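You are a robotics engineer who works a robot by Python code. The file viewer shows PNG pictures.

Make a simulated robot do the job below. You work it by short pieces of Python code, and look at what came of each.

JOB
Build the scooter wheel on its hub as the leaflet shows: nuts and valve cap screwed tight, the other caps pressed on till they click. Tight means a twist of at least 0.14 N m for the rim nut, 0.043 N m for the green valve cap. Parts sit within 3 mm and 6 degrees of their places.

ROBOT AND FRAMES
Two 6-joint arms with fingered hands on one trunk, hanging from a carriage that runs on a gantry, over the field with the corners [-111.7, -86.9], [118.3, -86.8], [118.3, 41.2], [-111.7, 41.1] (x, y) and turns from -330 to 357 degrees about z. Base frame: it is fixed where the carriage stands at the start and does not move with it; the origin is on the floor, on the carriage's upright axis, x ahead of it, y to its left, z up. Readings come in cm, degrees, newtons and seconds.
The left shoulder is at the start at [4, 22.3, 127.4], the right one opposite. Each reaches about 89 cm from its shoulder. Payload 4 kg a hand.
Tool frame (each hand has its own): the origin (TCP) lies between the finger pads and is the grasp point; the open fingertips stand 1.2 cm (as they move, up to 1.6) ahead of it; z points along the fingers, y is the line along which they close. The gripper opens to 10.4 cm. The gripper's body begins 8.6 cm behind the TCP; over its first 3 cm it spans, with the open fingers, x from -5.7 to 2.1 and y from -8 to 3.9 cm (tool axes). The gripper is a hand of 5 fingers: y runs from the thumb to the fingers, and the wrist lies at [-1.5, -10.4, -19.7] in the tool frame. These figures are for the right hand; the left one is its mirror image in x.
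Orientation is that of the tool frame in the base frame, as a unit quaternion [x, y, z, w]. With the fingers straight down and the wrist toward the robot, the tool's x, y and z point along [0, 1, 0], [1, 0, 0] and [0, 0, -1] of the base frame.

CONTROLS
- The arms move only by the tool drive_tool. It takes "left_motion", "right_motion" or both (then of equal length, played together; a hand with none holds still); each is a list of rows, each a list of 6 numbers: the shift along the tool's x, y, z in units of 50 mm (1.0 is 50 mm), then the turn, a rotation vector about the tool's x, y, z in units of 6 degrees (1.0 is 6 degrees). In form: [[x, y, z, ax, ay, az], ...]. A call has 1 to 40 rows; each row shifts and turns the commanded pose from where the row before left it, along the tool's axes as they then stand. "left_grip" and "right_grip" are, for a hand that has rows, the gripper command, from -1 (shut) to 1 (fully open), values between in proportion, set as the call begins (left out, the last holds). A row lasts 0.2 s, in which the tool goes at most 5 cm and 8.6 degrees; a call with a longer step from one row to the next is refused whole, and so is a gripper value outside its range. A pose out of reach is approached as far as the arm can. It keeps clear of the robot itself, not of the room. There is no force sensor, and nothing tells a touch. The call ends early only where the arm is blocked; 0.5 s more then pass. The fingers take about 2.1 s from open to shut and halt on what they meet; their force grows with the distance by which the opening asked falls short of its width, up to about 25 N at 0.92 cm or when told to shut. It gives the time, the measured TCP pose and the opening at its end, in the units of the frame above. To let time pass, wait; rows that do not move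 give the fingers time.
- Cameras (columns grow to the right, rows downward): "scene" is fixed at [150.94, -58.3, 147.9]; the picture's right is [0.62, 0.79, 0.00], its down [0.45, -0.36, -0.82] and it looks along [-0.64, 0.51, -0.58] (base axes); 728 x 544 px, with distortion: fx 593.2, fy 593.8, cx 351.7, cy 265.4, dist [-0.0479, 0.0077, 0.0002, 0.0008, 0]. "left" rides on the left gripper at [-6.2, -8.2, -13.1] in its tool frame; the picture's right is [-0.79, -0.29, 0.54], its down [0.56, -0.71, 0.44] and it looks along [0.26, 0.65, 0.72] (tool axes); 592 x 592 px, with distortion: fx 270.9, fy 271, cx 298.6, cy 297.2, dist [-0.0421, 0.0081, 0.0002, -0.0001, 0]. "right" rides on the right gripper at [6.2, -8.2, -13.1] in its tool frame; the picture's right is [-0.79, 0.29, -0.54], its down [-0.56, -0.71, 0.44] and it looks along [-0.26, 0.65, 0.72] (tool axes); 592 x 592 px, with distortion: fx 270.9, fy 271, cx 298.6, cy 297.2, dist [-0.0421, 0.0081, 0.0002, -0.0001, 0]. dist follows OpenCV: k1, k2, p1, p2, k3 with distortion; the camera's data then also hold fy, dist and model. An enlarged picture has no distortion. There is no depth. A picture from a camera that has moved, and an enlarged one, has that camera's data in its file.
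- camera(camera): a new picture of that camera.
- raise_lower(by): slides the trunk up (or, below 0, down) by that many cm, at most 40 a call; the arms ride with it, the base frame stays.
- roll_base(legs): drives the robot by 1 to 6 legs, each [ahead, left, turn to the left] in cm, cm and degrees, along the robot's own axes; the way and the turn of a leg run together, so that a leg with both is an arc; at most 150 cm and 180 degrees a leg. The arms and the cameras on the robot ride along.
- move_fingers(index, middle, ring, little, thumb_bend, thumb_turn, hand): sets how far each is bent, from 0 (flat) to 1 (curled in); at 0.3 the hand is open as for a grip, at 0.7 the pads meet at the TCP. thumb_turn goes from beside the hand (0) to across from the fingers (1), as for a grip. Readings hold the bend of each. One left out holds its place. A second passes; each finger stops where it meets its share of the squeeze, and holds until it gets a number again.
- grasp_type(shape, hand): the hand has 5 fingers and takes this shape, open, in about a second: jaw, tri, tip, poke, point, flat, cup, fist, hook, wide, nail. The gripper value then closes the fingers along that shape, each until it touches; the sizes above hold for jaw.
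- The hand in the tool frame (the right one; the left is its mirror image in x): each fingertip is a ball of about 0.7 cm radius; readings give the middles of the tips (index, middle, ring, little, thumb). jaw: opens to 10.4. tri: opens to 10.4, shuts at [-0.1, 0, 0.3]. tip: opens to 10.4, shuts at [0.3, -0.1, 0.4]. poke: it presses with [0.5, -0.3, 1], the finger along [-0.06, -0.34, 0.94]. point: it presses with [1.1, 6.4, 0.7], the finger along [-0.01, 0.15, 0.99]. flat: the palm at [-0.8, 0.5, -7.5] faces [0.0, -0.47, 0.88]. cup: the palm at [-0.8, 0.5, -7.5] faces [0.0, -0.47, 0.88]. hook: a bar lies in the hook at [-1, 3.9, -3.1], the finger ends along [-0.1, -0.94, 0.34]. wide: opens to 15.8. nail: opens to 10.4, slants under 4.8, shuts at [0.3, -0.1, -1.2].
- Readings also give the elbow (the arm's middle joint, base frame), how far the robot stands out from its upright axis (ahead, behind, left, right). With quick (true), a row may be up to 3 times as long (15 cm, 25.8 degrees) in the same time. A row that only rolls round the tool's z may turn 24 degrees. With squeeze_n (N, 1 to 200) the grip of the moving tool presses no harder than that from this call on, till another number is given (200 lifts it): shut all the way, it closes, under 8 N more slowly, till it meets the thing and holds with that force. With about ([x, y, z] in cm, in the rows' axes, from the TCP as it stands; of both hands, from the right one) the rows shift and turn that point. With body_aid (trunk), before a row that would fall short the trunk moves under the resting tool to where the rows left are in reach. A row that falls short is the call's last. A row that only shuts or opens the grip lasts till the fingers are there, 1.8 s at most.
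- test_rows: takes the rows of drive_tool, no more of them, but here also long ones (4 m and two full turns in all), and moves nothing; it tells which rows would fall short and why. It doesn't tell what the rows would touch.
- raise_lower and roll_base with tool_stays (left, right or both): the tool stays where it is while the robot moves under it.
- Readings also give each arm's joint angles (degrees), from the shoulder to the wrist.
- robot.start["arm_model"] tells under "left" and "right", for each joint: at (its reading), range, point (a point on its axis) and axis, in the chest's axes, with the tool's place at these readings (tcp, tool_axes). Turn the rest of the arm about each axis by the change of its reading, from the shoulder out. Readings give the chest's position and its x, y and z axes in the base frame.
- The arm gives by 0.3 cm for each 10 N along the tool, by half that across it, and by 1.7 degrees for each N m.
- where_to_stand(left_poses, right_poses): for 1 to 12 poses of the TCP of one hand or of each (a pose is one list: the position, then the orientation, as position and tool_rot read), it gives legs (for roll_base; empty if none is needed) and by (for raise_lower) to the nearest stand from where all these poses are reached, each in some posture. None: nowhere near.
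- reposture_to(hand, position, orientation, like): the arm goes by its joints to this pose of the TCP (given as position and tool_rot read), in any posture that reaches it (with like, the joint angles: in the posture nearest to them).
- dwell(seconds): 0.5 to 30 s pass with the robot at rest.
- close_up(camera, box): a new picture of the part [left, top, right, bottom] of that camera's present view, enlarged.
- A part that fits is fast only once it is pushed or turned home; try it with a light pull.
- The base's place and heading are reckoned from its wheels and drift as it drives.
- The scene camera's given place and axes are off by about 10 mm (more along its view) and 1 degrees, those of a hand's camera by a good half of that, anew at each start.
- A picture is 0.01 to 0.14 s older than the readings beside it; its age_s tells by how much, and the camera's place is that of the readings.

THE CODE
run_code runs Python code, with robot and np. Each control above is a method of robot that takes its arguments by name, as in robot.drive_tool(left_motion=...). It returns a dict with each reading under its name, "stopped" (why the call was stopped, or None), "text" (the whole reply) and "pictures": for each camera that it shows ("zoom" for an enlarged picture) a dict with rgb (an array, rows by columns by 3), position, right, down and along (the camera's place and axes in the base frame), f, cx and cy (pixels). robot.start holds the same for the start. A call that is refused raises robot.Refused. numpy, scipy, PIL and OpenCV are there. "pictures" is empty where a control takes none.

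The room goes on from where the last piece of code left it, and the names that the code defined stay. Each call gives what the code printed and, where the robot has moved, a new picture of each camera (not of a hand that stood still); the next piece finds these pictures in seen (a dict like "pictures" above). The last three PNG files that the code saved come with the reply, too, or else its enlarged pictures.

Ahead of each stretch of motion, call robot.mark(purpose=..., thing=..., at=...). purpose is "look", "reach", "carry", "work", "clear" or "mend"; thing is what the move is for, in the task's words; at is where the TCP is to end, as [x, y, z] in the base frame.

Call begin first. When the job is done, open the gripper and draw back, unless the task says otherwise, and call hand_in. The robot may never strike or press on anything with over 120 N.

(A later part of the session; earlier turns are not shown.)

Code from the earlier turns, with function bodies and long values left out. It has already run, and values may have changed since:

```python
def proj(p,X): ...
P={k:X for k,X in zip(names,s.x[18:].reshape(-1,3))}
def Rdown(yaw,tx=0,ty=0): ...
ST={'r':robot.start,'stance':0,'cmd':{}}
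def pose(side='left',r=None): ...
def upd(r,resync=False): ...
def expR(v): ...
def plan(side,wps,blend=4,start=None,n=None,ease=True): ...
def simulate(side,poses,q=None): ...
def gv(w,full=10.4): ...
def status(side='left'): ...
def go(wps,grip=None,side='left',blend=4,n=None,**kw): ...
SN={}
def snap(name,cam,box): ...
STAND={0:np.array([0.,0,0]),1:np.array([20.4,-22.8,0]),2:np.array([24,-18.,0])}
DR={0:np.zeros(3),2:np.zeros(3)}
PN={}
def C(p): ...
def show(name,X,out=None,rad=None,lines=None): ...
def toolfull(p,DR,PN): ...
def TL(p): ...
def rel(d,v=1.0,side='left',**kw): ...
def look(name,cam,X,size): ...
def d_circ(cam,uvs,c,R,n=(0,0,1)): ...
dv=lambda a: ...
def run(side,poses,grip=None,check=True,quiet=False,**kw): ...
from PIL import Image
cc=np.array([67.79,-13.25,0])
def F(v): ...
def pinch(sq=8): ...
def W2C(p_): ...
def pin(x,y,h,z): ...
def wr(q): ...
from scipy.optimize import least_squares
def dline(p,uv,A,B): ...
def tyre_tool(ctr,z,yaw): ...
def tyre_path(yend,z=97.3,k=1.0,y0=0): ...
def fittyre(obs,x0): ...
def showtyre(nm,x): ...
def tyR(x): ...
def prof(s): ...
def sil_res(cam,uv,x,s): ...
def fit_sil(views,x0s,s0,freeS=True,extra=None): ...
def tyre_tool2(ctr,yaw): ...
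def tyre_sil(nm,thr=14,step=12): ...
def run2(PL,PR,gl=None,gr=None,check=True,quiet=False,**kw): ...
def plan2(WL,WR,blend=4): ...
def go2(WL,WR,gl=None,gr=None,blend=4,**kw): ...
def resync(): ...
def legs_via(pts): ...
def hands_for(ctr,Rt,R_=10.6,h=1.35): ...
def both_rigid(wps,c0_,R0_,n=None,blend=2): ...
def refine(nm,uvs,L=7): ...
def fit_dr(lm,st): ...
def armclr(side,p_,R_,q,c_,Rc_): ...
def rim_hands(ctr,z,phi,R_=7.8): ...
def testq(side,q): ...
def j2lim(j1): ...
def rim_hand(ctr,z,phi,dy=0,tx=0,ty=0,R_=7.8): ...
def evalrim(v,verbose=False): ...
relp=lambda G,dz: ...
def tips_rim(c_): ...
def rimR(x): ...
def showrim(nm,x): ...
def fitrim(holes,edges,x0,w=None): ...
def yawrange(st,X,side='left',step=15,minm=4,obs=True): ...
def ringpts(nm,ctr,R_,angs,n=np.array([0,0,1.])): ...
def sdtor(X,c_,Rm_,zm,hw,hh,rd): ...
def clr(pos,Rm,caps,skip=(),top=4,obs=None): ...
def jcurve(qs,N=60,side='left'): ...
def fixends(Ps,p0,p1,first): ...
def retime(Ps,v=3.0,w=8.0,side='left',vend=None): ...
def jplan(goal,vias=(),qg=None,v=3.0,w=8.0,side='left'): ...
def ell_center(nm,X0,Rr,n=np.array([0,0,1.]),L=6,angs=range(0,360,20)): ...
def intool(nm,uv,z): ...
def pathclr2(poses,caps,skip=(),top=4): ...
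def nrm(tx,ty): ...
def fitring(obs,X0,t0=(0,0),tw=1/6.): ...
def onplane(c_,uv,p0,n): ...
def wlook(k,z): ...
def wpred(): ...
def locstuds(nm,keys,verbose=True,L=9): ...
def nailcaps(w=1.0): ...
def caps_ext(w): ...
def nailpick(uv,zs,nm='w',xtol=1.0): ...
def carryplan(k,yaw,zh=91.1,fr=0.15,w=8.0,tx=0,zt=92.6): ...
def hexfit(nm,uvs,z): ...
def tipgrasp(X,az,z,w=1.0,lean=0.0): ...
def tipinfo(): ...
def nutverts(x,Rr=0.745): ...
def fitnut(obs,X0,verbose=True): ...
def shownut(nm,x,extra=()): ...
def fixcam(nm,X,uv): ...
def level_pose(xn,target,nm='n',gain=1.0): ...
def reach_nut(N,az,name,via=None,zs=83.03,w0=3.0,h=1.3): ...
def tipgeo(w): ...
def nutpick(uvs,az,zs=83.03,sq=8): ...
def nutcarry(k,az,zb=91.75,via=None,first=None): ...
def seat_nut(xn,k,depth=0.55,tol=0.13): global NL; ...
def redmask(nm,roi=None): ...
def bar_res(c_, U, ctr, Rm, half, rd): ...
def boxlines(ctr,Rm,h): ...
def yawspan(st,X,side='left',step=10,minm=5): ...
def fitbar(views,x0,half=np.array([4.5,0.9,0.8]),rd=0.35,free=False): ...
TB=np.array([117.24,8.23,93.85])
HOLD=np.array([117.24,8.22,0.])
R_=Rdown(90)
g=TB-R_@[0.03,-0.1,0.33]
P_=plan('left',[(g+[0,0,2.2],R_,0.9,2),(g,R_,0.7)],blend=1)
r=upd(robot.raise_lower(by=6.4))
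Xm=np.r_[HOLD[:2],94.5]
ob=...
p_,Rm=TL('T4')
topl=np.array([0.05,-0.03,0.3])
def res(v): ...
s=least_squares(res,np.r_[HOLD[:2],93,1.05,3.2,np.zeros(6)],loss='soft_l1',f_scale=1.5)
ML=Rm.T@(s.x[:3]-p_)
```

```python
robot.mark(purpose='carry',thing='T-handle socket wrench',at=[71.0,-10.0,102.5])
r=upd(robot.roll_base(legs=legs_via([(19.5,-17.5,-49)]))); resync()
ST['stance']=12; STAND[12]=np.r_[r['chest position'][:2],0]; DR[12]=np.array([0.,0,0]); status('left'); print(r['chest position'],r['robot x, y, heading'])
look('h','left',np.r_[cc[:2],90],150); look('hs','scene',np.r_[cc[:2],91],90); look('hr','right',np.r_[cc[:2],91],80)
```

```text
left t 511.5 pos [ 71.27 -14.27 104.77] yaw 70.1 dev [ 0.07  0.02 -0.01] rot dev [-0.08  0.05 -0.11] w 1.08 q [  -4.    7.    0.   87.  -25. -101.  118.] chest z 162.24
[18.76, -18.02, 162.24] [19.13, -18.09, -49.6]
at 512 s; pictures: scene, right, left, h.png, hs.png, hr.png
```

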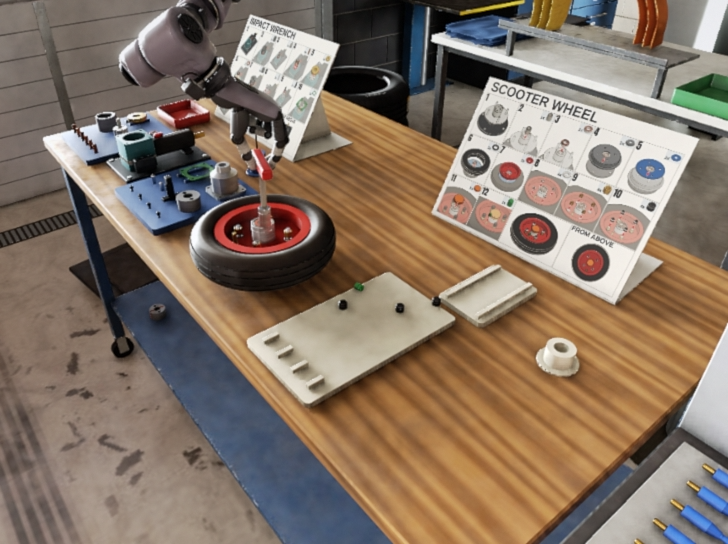

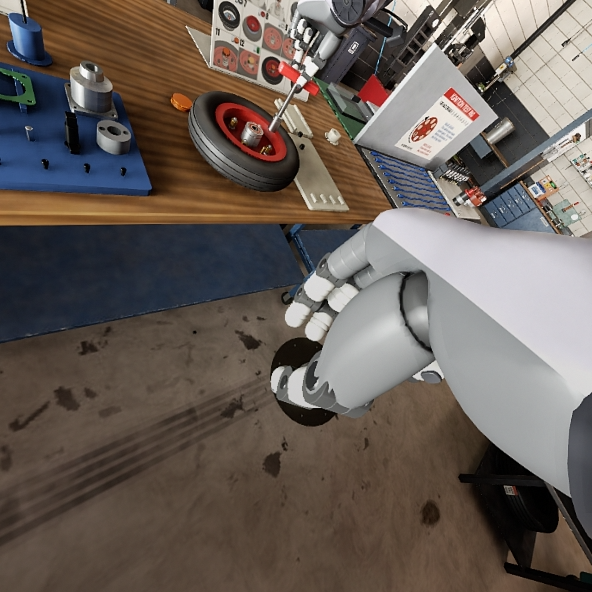

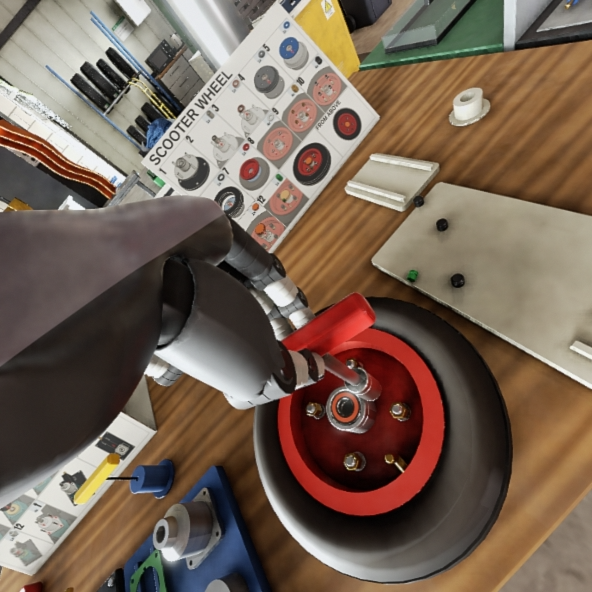

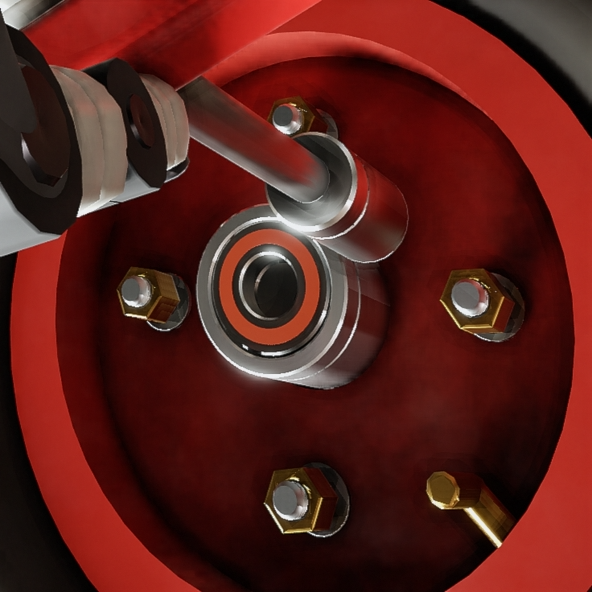

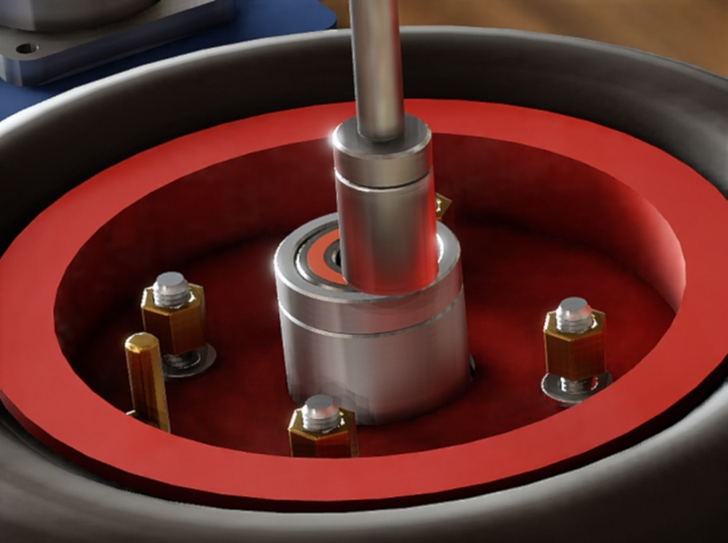

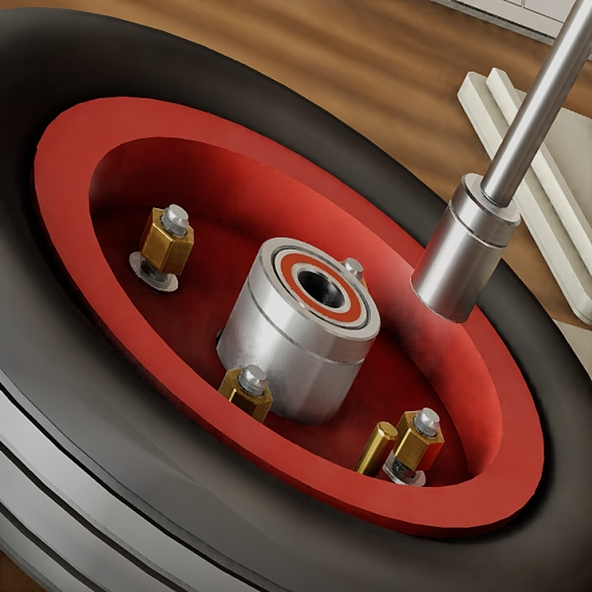

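```python
import inspect
status()
```

```text
left t 511.5 pos [ 71.27 -14.27 104.77] yaw 70.1 dev [ 0.07  0.02 -0.01] rot dev [-0.08  0.05 -0.11] w 1.08 q [  -4.    7.    0.   87.  -25. -101.  118.] chest z 162.24
at 512 s; pictures: none, as the robot has not moved
```

```python
lm=[('h',(285,117),P['stud_c']),('h',(134,290),P['stud_b']),('h',(465,298),P['stud_d']),('h',(286,499),P['stud_a']),('h',(442,489),P['valve']),
('hs',(170,278),P['stud_a']),('hs',(573,304),P['stud_c']),('hs',(319,402),P['stud_d']),
('hr',(178,212),P['stud_b']),('hr',(256,373),P['stud_a']),('hr',(430,415),P['stud_d'])]
for n in ['h','hs','hr']:
    show(n,[P['stud_'+k] for k in 'abcd']+[P['valve']],out=n+'_s')
print(P['stud_a'],P['stud_b'],P['stud_c'],P['stud_d'])
```

```text
[ 64.56 -16.47  90.57] [ 64.56 -10.01  90.58] [ 71.03 -10.01  90.56] [ 71.01 -16.5   90.55]
at 512 s; pictures: h_s.png, hs_s.png, hr_s.png
```

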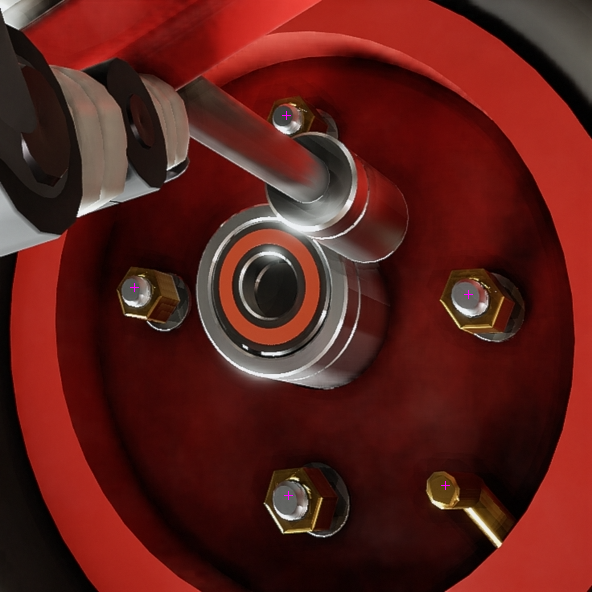

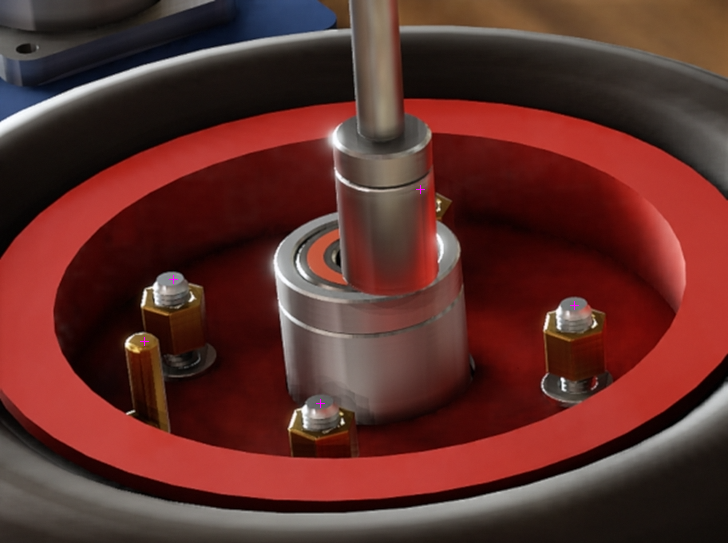

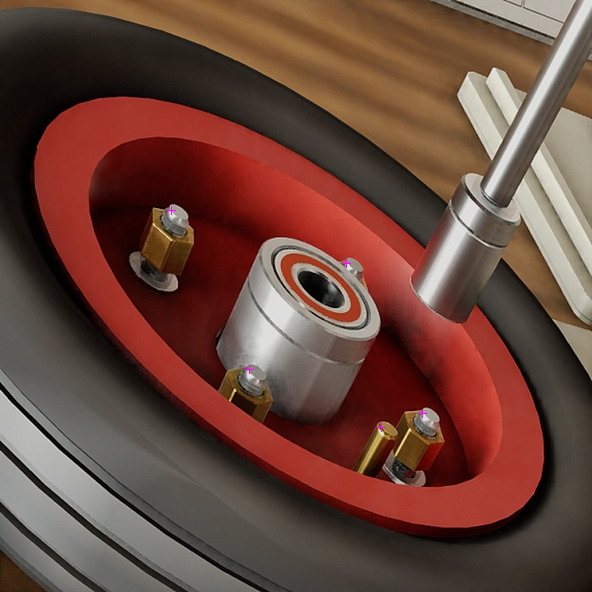

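```python
lm=[('h',(285,117),P['stud_c']),('h',(134,290),P['stud_b']),('h',(465,298),P['stud_d']),('h',(286,499),P['stud_a']),('h',(442,489),P['valve']),
('hr',(178,212),P['stud_b']),('hr',(256,373),P['stud_a']),('hr',(430,415),P['stud_d']),('hr',(354,265),P['stud_c'])]
fit_dr(lm,12)
for uv,k in [((170,278),'a'),((573,304),'c'),((319,402),'d')]:
    print(k,proj(C(SN['hs']),P['stud_'+k])[0]-uv)
hexfit('h',[(483,268),(504,296),(493,327),(462,329),(440,302),(451,271)],90.1)
hexfit('h',[(304,467),(322,497),(312,529),(283,533),(264,503),(274,471)],90.1)
tp_,tR_=TL('h'); M=tp_+tR_@ML; print(M,ML)
def circ(c,R,ax=(0,0,1),n=48):
    ax=np.array(ax,float);ax/=np.linalg.norm(ax);u=np.cross(ax,[1,0,0.01]);u/=np.linalg.norm(u);v=np.cross(ax,u)
    t=np.linspace(0,2*np.pi,n);return c+R*(np.outer(np.cos(t),u)+np.outer(np.sin(t),v))
BL=np.array([0.05,-0.03,0.3]); axL=(ML-BL)/np.linalg.norm(ML-BL); print(axL)
for n in ['h','hs','hr']:
    a=tR_@axL
    show(n,[M],out=n+'_s',lines=[circ(M,1.02,a),circ(M-3.3*a,1.02,a)])
```

```text
DR [0.05 0.03 0.01] PN {'right': [-0.04, 0.04, -0.01, -0.01, 0.13, 0.14], 'left': [0.04, -0.03, 0.02, 0.01, -0.01, 0.05]} res [-0.7, 0.8, -1.3, -0.0, 1.1, -0.6, -0.2, -0.4, 0.9, 0.2, 0.9, 0.1, -0.2, -1.5, -0.8, 0.4, -0.3, 0.4]
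a [2.72 0.86]
c [1.18 1.39]
d [1.26 0.56]
h [ 71.05 -16.49  90.1 ] R [0.76 0.75 0.75 0.74 0.77 0.76] flat normal az 50.8
h [ 64.53 -16.48  90.1 ] R [0.77 0.75 0.72 0.75 0.77 0.74] flat normal az 55.1
[ 70.97 -14.49  93.26] [ 0.16 -0.37 11.59]
[ 0.01 -0.03  1.  ]
at 512 s; pictures: h_s.png, hs_s.png, hr_s.png
```

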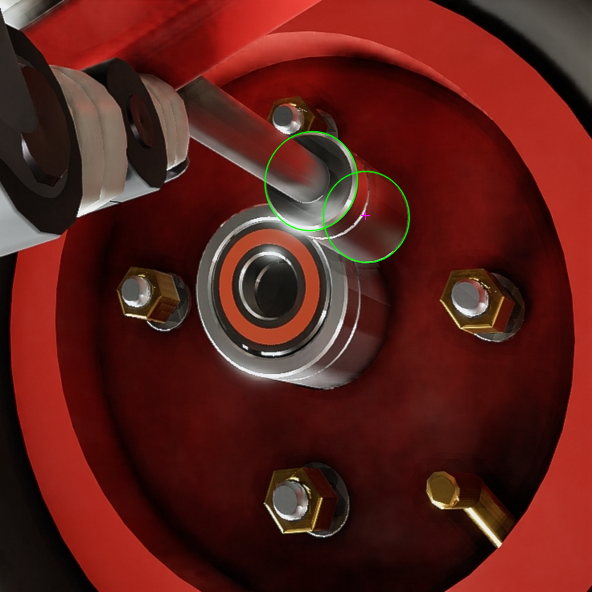

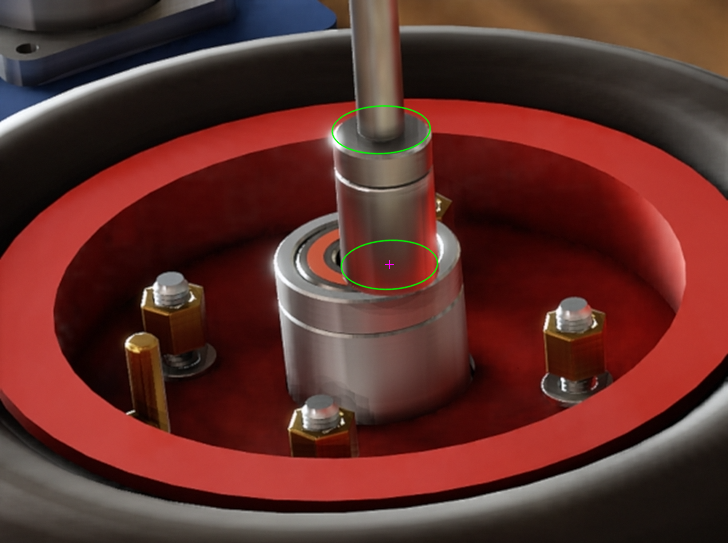

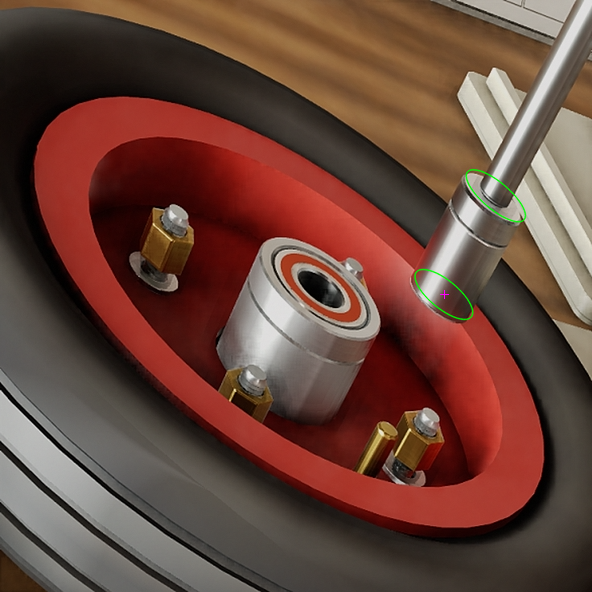

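```python
ML=np.array([0.17,-0.35,11.67])
def sockR(yaw):
    a=(ML-BL)/np.linalg.norm(ML-BL); v=np.cross(a,[0,0,1.]); Q=expR(v/np.linalg.norm(v)*np.arcsin(np.linalg.norm(v)))
    return Rdown(yaw)@Q
def sock(xy,z,yaw):
    Rm=sockR(yaw); return W2C(np.r_[xy[:2],z]-Rm@ML),Rm
p_,Rm=sock(P['stud_d'],90,80); print(p_,Rm@((ML-BL)/np.linalg.norm(ML-BL)))
for k in 'dbca':
    ps=plan('left',[sock(P['stud_'+k],93,70)+(2,),sock(P['stud_'+k],89.1,95)+(2,)])
    n0=len(ps)
    ps+=[sock(P['stud_'+k],89.0,y) for y in np.arange(95,-190,-8.)]
    s=simulate('left',ps); print(k,{a:b for a,b in s.items() if a!='qs'})
```

```text
[ 71.01 -16.53 101.68] [ 0.  0. -1.]
d {'ok': True, 'margin': np.float64(5.4), 'jump': np.float64(13.2), 'elbow_z': 128, 'q': array([  14.,   22.,    0.,   61.,   43., -110., -145.])}
b {'ok': True, 'margin': np.float64(7.0), 'jump': np.float64(15.3), 'elbow_z': 128, 'q': array([  -6.,   27.,    0.,   84.,   53., -108., -137.])}
c {'ok': True, 'margin': np.float64(6.6), 'jump': np.float64(16.3), 'elbow_z': 128, 'q': array([   6.,   28.,    0.,   67.,   50., -108., -146.])}
a {'ok': True, 'margin': np.float64(3.7), 'jump': np.float64(12.6), 'elbow_z': 128, 'q': array([   2.,   19.,    0.,   79.,   45., -111., -136.])}
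at 512 s; pictures: none, as the robot has not moved
```

```python
k='d'
p_,Rm=sock(P['stud_d'],90.75,80.8)
robot.mark(purpose='carry',thing='T-handle socket onto rim nut',at=[float(v) for v in p_])
go([sock(P['stud_d'],92.2,80.8)+(1.0,4),sock(P['stud_d'],90.75,80.8)+(0.6,4)],blend=1)
def sockview(k,tag='k',size=(110,50,70)):
    X=P['stud_'+k]+[0,0,0.3]
    look(tag,'left',X,size[0]); look(tag+'s','scene',X,size[1]); look(tag+'r','right',X,size[2])
    tp_,tR_=TL(tag); M=tp_+tR_@ML; a=tR_@((ML-BL)/np.linalg.norm(ML-BL))
    print('mouth',M.round(2),'rel stud',(M-P['stud_'+k]).round(2),'axis',a.round(3))
    for n in [tag,tag+'s',tag+'r']:
        show(n,[P['stud_'+k]],out=n+'_s',lines=[circ(M,1.02,a),circ(M-3.3*a,1.02,a)])
sockview('d')
```

```text
left t 513.1 pos [ 70.92 -16.42 102.38] yaw 80.7 dev [-0.09  0.11 -0.05] rot dev [-0.07 -0.06 -0.09] w 1.08 q [   2.    4.    0.   76.  -26. -102.  129.] chest z 162.24
mouth [ 70.97 -16.37  90.72] rel stud [-0.04  0.13  0.17] axis [ 0. -0. -1.]
at 513 s; pictures: scene, left, k_s.png, ks_s.png, kr_s.png
```

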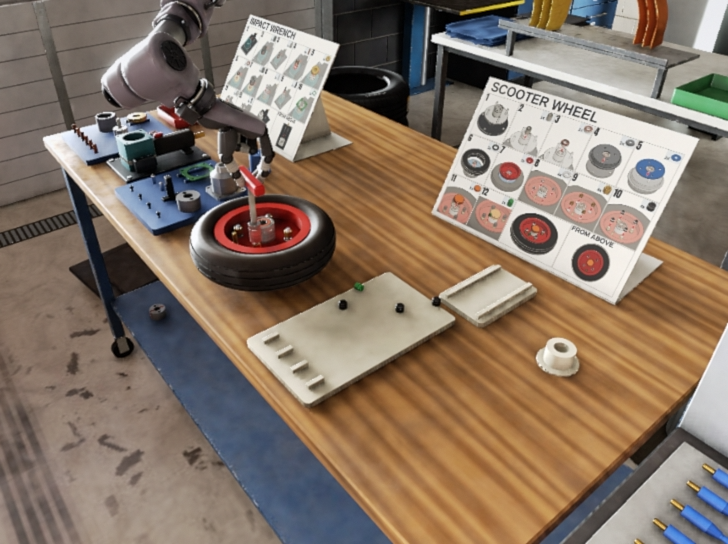

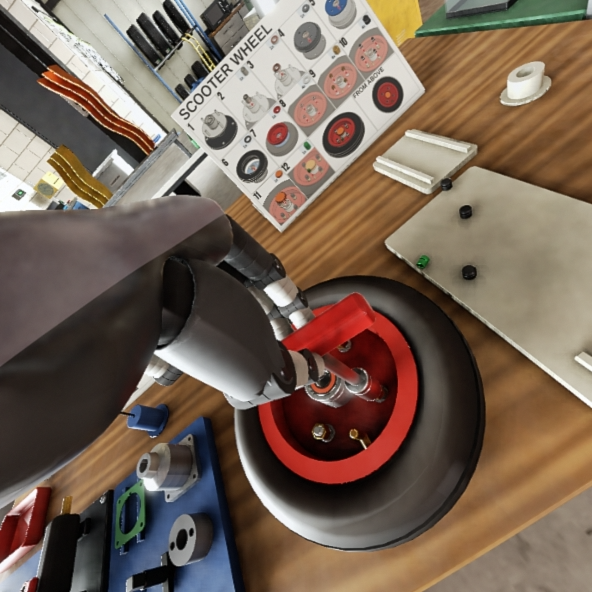

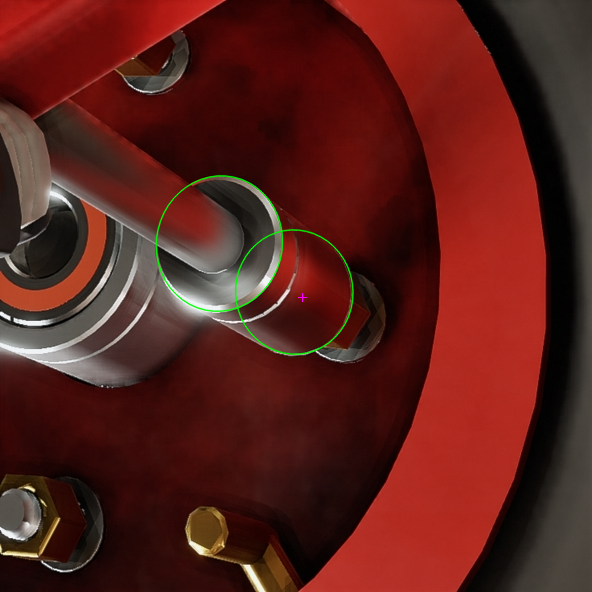

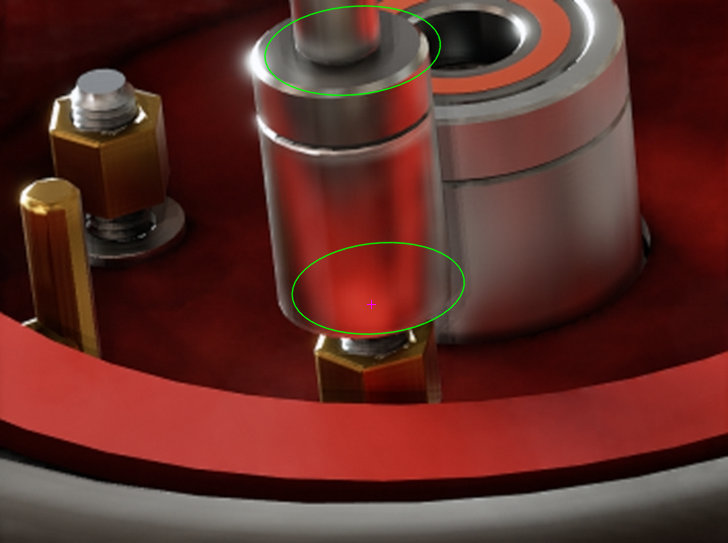

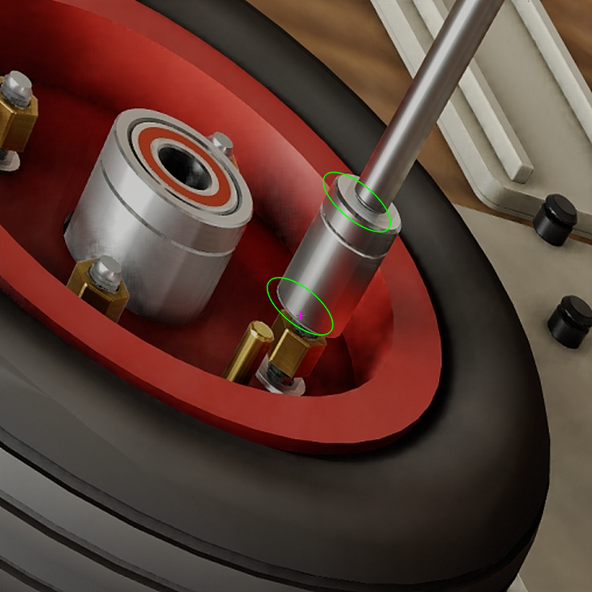

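```python
for n in ['k','kr']:
    show(n,[P['stud_'+k] for k in 'abcd']+[P['valve']],out=n+'_s')
look('kr2','right',P['stud_d']+[0,0,-0.3],40)
print(pose('right'),SN['hr']['r']['right_position'],SN['hr']['r']['right_tool_rot'],ST['r']['right_tool_rot'])
```

```text
(array([ 39.8 , -62.36, 109.97]), array([[-0.65,  0.76,  0.  ],
       [ 0.76,  0.65, -0.  ],
       [-0.  , -0.  , -1.  ]])) [39.85, -62.37, 109.97] [0.417, 0.909, -0.003, 0.002] [0.417, 0.909, -0.002, 0.001]
at 513 s; pictures: k_s.png, kr_s.png, kr2.png
```

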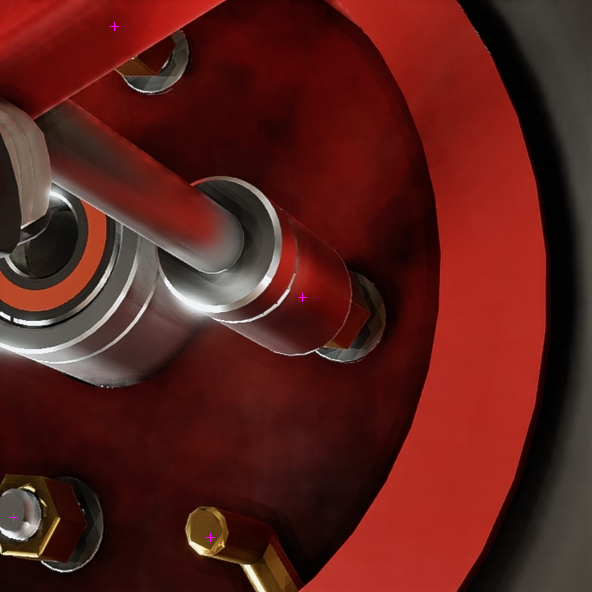

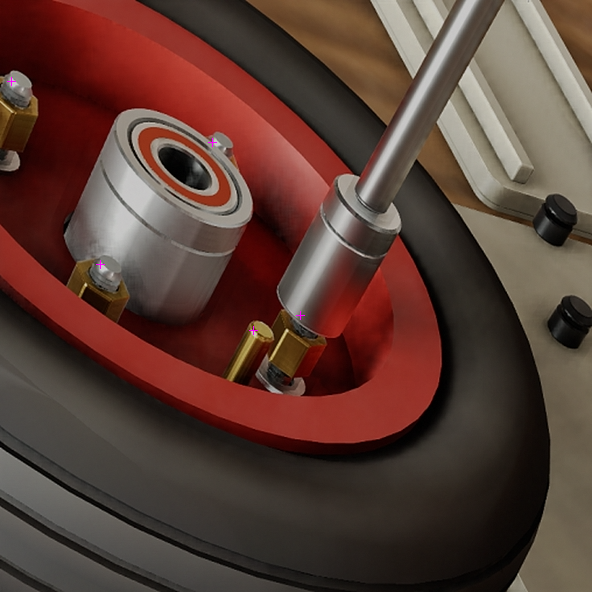

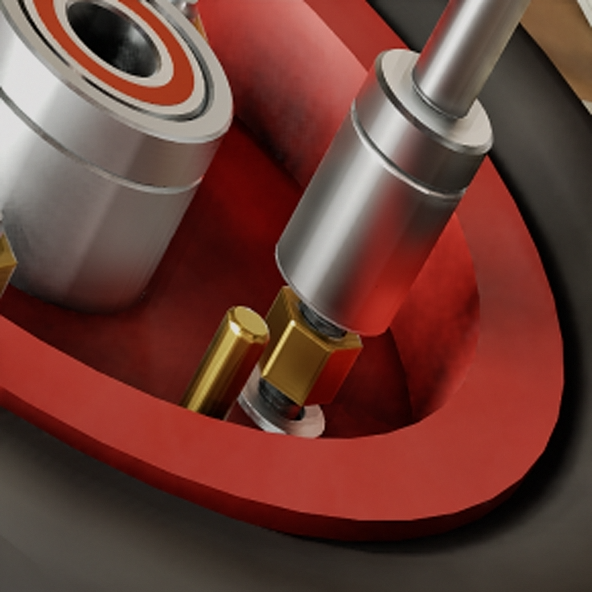

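```python
robot.mark(purpose='work',thing='T-handle socket onto rim nut',at=[71.0,-16.5,101.5])
rel([0,0,-0.9],0.3)
def sv(k,tag='k',left=True):
    X=P['stud_'+k]+[0,0,-0.3]
    look(tag+'s','scene',X,40); look(tag+'r','right',X,44)
    if left: look(tag,'left',X+[0,0,2],200)
    tp_,tR_=toolfull(SN[tag],DR,PN) if left else pose('left'); print('mouth by readings',(tp_+tR_@ML).round(2))
sv('d')
```

```text
left t 514.2 pos [ 70.94 -16.52 101.79] yaw 80.7 dev [-0.07  0.01  0.26] rot dev [-0.08 -0.18 -0.09] w 1.06 q [   3.    4.    0.   74.  -26. -101.  130.] chest z 162.25
mouth by readings [ 70.98 -16.44  90.14]
at 514 s; pictures: scene, left, ks.png, kr.png, k.png
```

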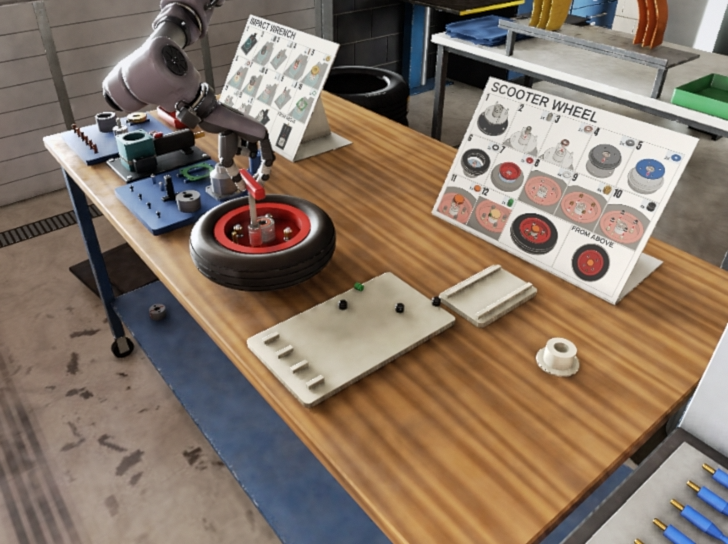

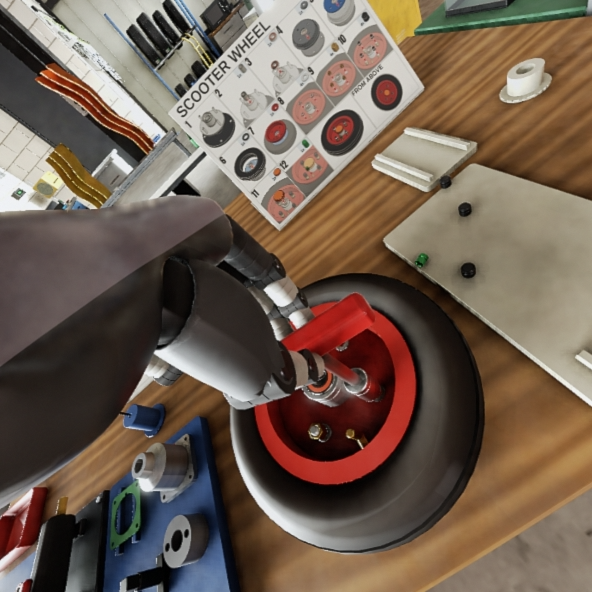

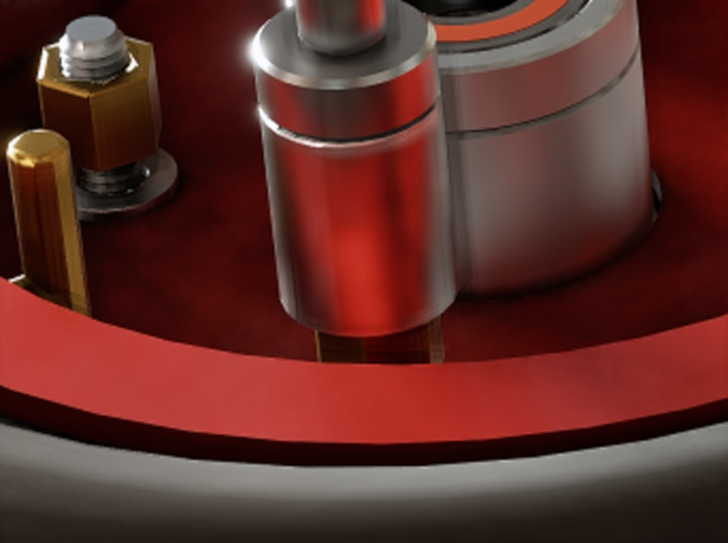

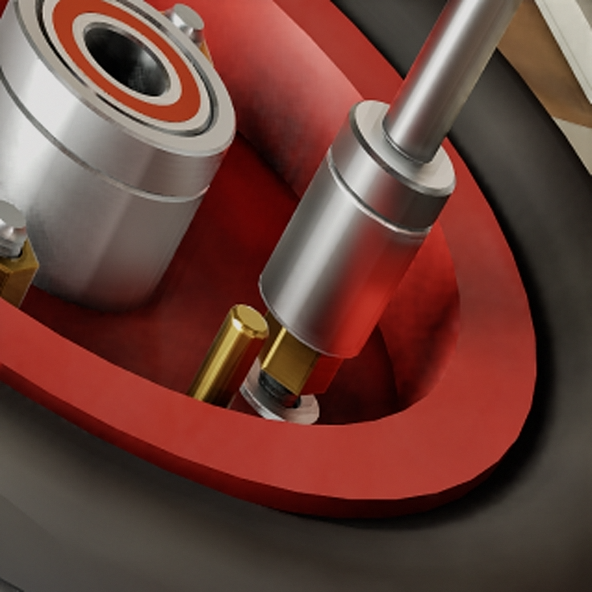

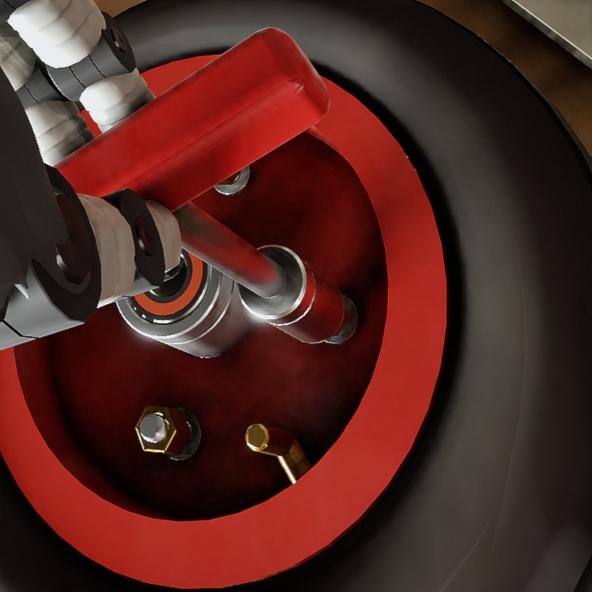

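```python
xy=P['stud_d'][:2].copy()
go([sock(xy,90.25,78)+(0.3,4),sock(xy,90.25,53)+(0.3,6),sock(xy,90.05,50.8)+(0.2,2),sock(xy,89.85,50.8)+(0.15,2)],blend=0.3)
sv('d')
```

```text
left t 516.1 pos [ 70.96 -16.55 101.8 ] yaw 50.9 dev [-0.05  0.01  0.27] rot dev [0.08 0.05 0.05] w 1.06 q [ -6.   3.   0.  83. -35. -85. 107.] chest z 162.25
mouth by readings [ 70.95 -16.39  90.13]
at 516 s; pictures: scene, left, ks.png, kr.png, k.png
```

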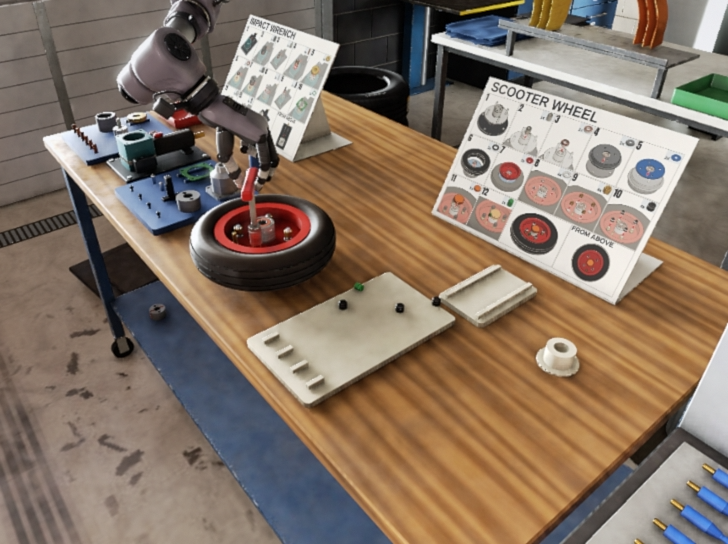

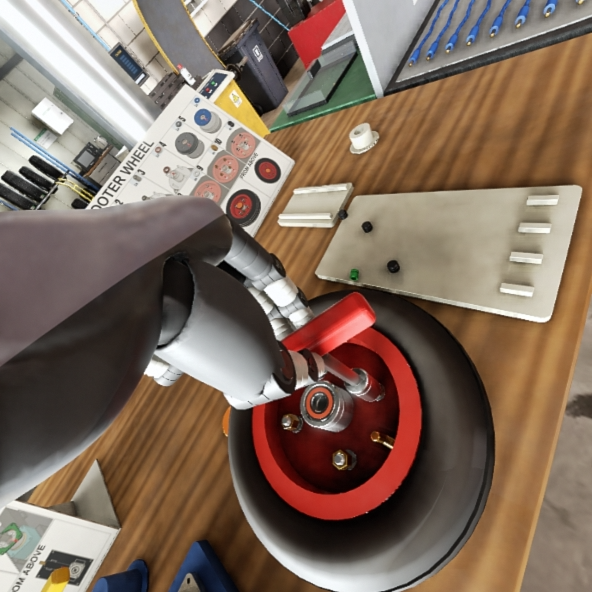

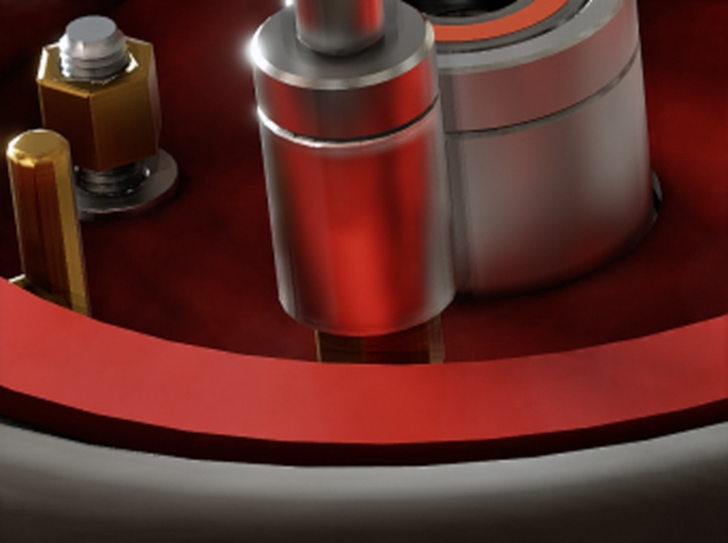

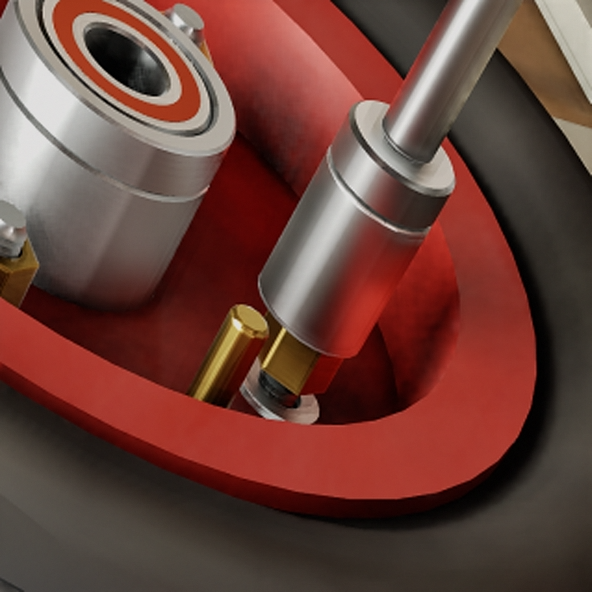

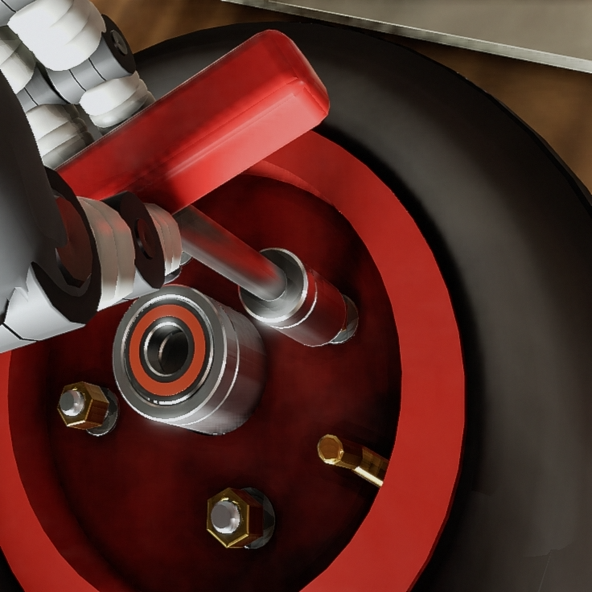

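```python
look('kr3','right',np.r_[cc[:2],90.5],70)
locstuds('kr3',['stud_a','stud_b','valve'],L=12)
def hexlines(xy,az,z0,z1,R=0.75):
    V=[np.r_[xy[:2],0]+R*dv(az+30+60*i) for i in range(7)]
    return [np.array(V)+[0,0,z0],np.array(V)+[0,0,z1]]+[np.array([v+[0,0,z0],v+[0,0,z1]]) for v in V[:6]]
M=np.r_[P['stud_d'][:2],90.12]
for n in ['ks','kr']:
    show(n,[],out=n+'_s',lines=hexlines(P['stud_d'],50.8,89.0,90.1)+[circ(M,1.02),circ(M+[0,0,3.3],1.02)])
```

```text
stud_a [0.26 0.04 0.  ] 1.0 [256.  364.2]
stud_b [ 0.17 -0.1   0.  ] 4.2 [166.6 185.2]
valve [0.34 0.05 0.  ] 0.8 [409.2 430.2]
loc [-0.05  0.02 -0.03  0.03  0.12  0.11] res px [-0.1  1.   1.2 -2.2 -1.9  0.6]
at 516 s; pictures: kr3.png, ks_s.png, kr_s.png
```

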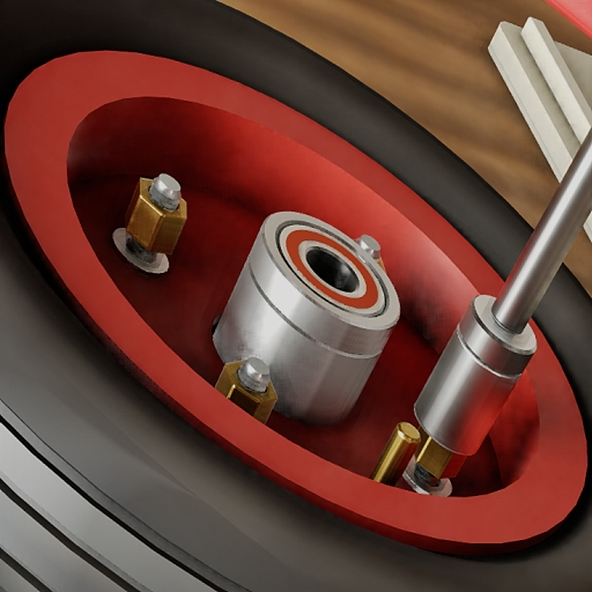

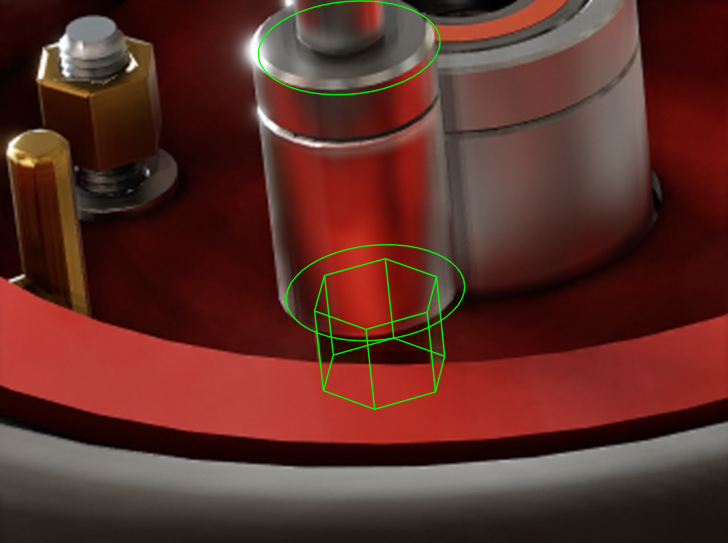

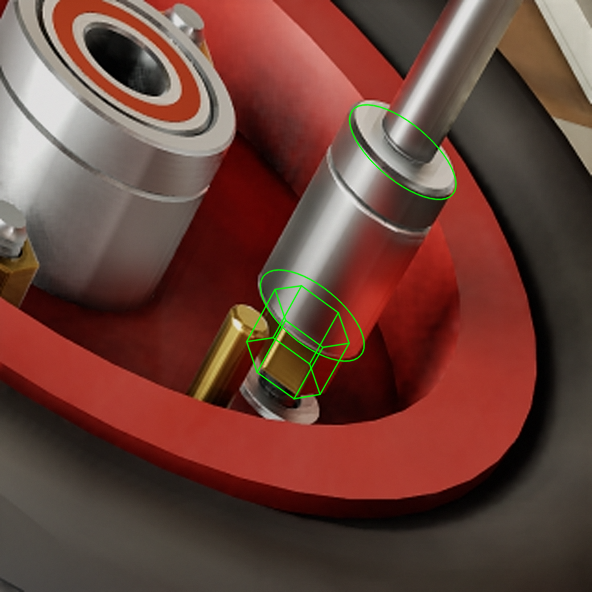

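```python
xy=P['stud_d'][:2]+[0.14,0.01]
go([sock(xy,90.35,50.8)+(0.25,2)])
def sv2(k,az,zb=89.0,zm=90.12,tag='k'):
    X=P['stud_'+k]+[0,0,-0.3]
    look(tag+'r3','right',np.r_[cc[:2],90.5],70)
    look(tag+'s','scene',X,40); look(tag+'r','right',X,44)
    M=np.r_[P['stud_'+k][:2],zm]
    for n in [tag+'s',tag+'r']:
        Image.fromarray(SN[n]['rgb']).save(n+'.png')
sv2('d',50.8)
def edges(nm,row_pts):
    pass
from scipy import ndimage as ndi
def silh(nm,xy,R,zs,L=12):
    """lateral offsets (cm) of left and right silhouette edges of an upright cylinder"""
    c=C(SN[nm]); v=np.r_[xy[:2],0]-np.r_[c['position'][:2],0]; v/=np.linalg.norm(v); u=np.array([v[1],-v[0],0]); im=np.sqrt(SN[nm]['rgb'].astype(float)); out=[]
    for s in (-1,1):
        ts=np.arange(-0.3,0.3,0.005)
        pr=np.mean([[ndi.map_coordinates(im[...,k],proj(c,np.r_[xy[:2],z]+np.outer(s*R+ts,u))[:,::-1].T,order=1) for k in range(3)] for z in zs],0)
        g=np.linalg.norm(ndi.gaussian_filter1d(pr,4,axis=1,order=1),axis=0); out.append((s*R+ts[g.argmax()],g.max()))
    print(nm,'u',u.round(2),'edges %.3f %.3f centre %.3f half %.3f'%(out[0][0],out[1][0],(out[0][0]+out[1][0])/2,(out[1][0]-out[0][0])/2))
    return u,(out[0][0]+out[1][0])/2
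silh('ks',P['stud_d'],1.02,np.arange(90.5,91.2,0.1)); silh('kr',P['stud_d'],1.02,np.arange(90.5,91.2,0.1))
silh('ks',P['stud_d'],0.72,np.arange(89.7,89.95,0.05)); silh('kr',P['stud_d'],0.72,np.arange(89.2,89.8,0.1))
```

```text
left t 517.3 pos [ 71.14 -16.52 102.07] yaw 51.0 dev [-0.01  0.03  0.04] rot dev [0.23 0.12 0.2 ] w 1.02 q [ -7.   3.   0.  83. -35. -85. 106.] chest z 162.23
ks u [0.46 0.89 0.  ] edges -1.005 1.005 centre 0.000 half 1.005
kr u [ 0.75 -0.66  0.  ] edges -0.785 1.265 centre 0.240 half 1.025
ks u [0.46 0.89 0.  ] edges -0.695 0.855 centre 0.080 half 0.775
kr u [ 0.75 -0.66  0.  ] edges -0.905 0.645 centre -0.130 half 0.775
at 517 s; pictures: scene, kr3.png, ks.png, kr.png
```

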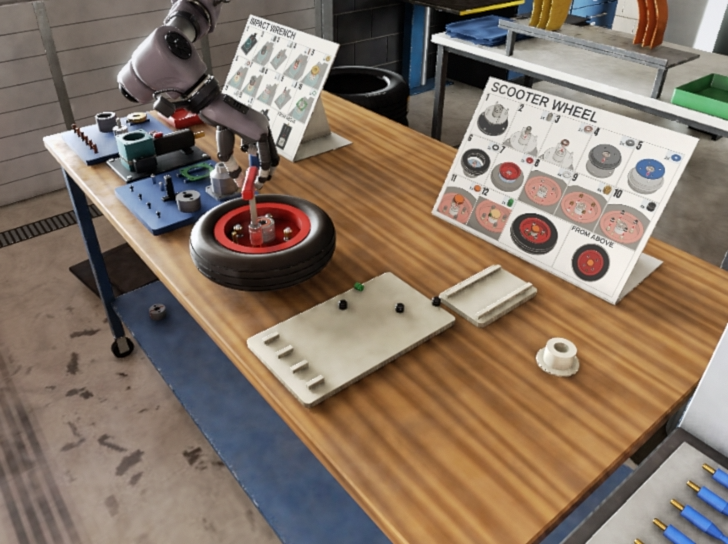

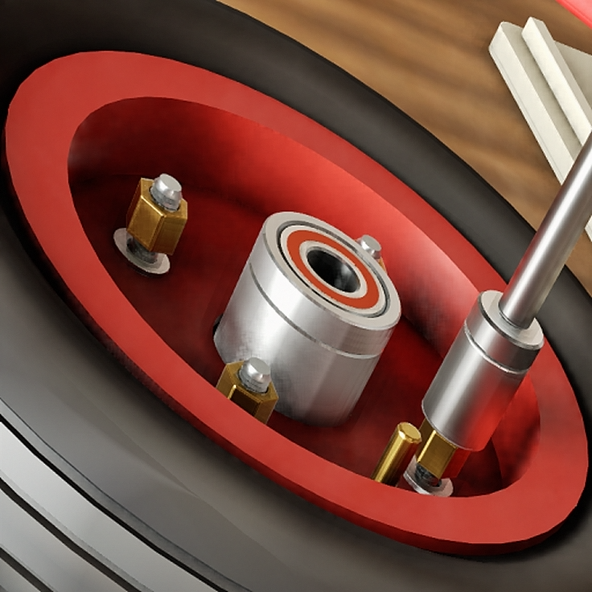

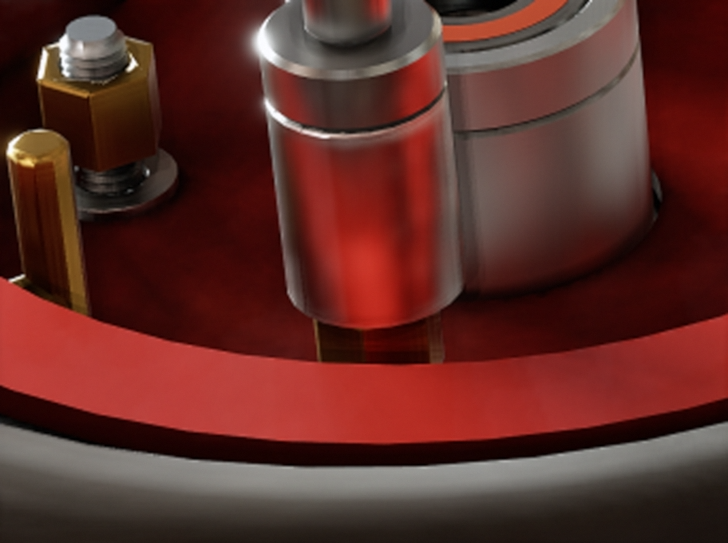

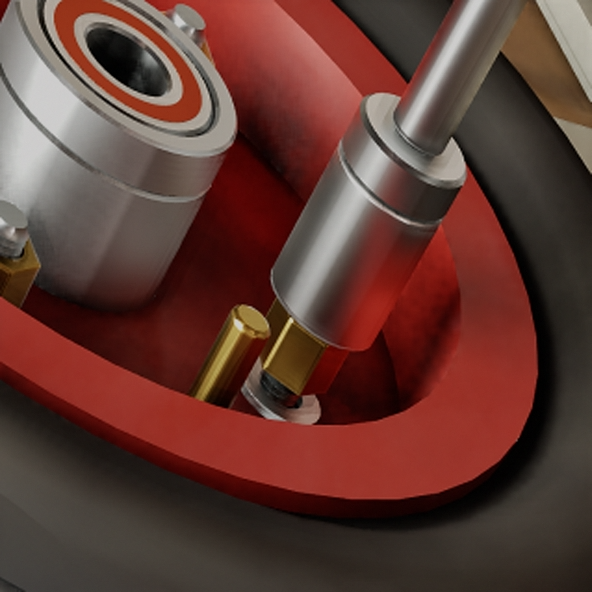

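```python
go([sock(xy,89.8,50.8)+(0.15,2)])
sv2('d',50.8)
```

```text
left t 518.3 pos [ 71.34 -16.44 101.74] yaw 51.0 dev [0.19 0.11 0.26] rot dev [0.19 0.02 0.2 ] w 1.03 q [ -6.   3.   0.  82. -35. -85. 107.] chest z 162.25
at 518 s; pictures: scene, kr3.png, ks.png, kr.png
```

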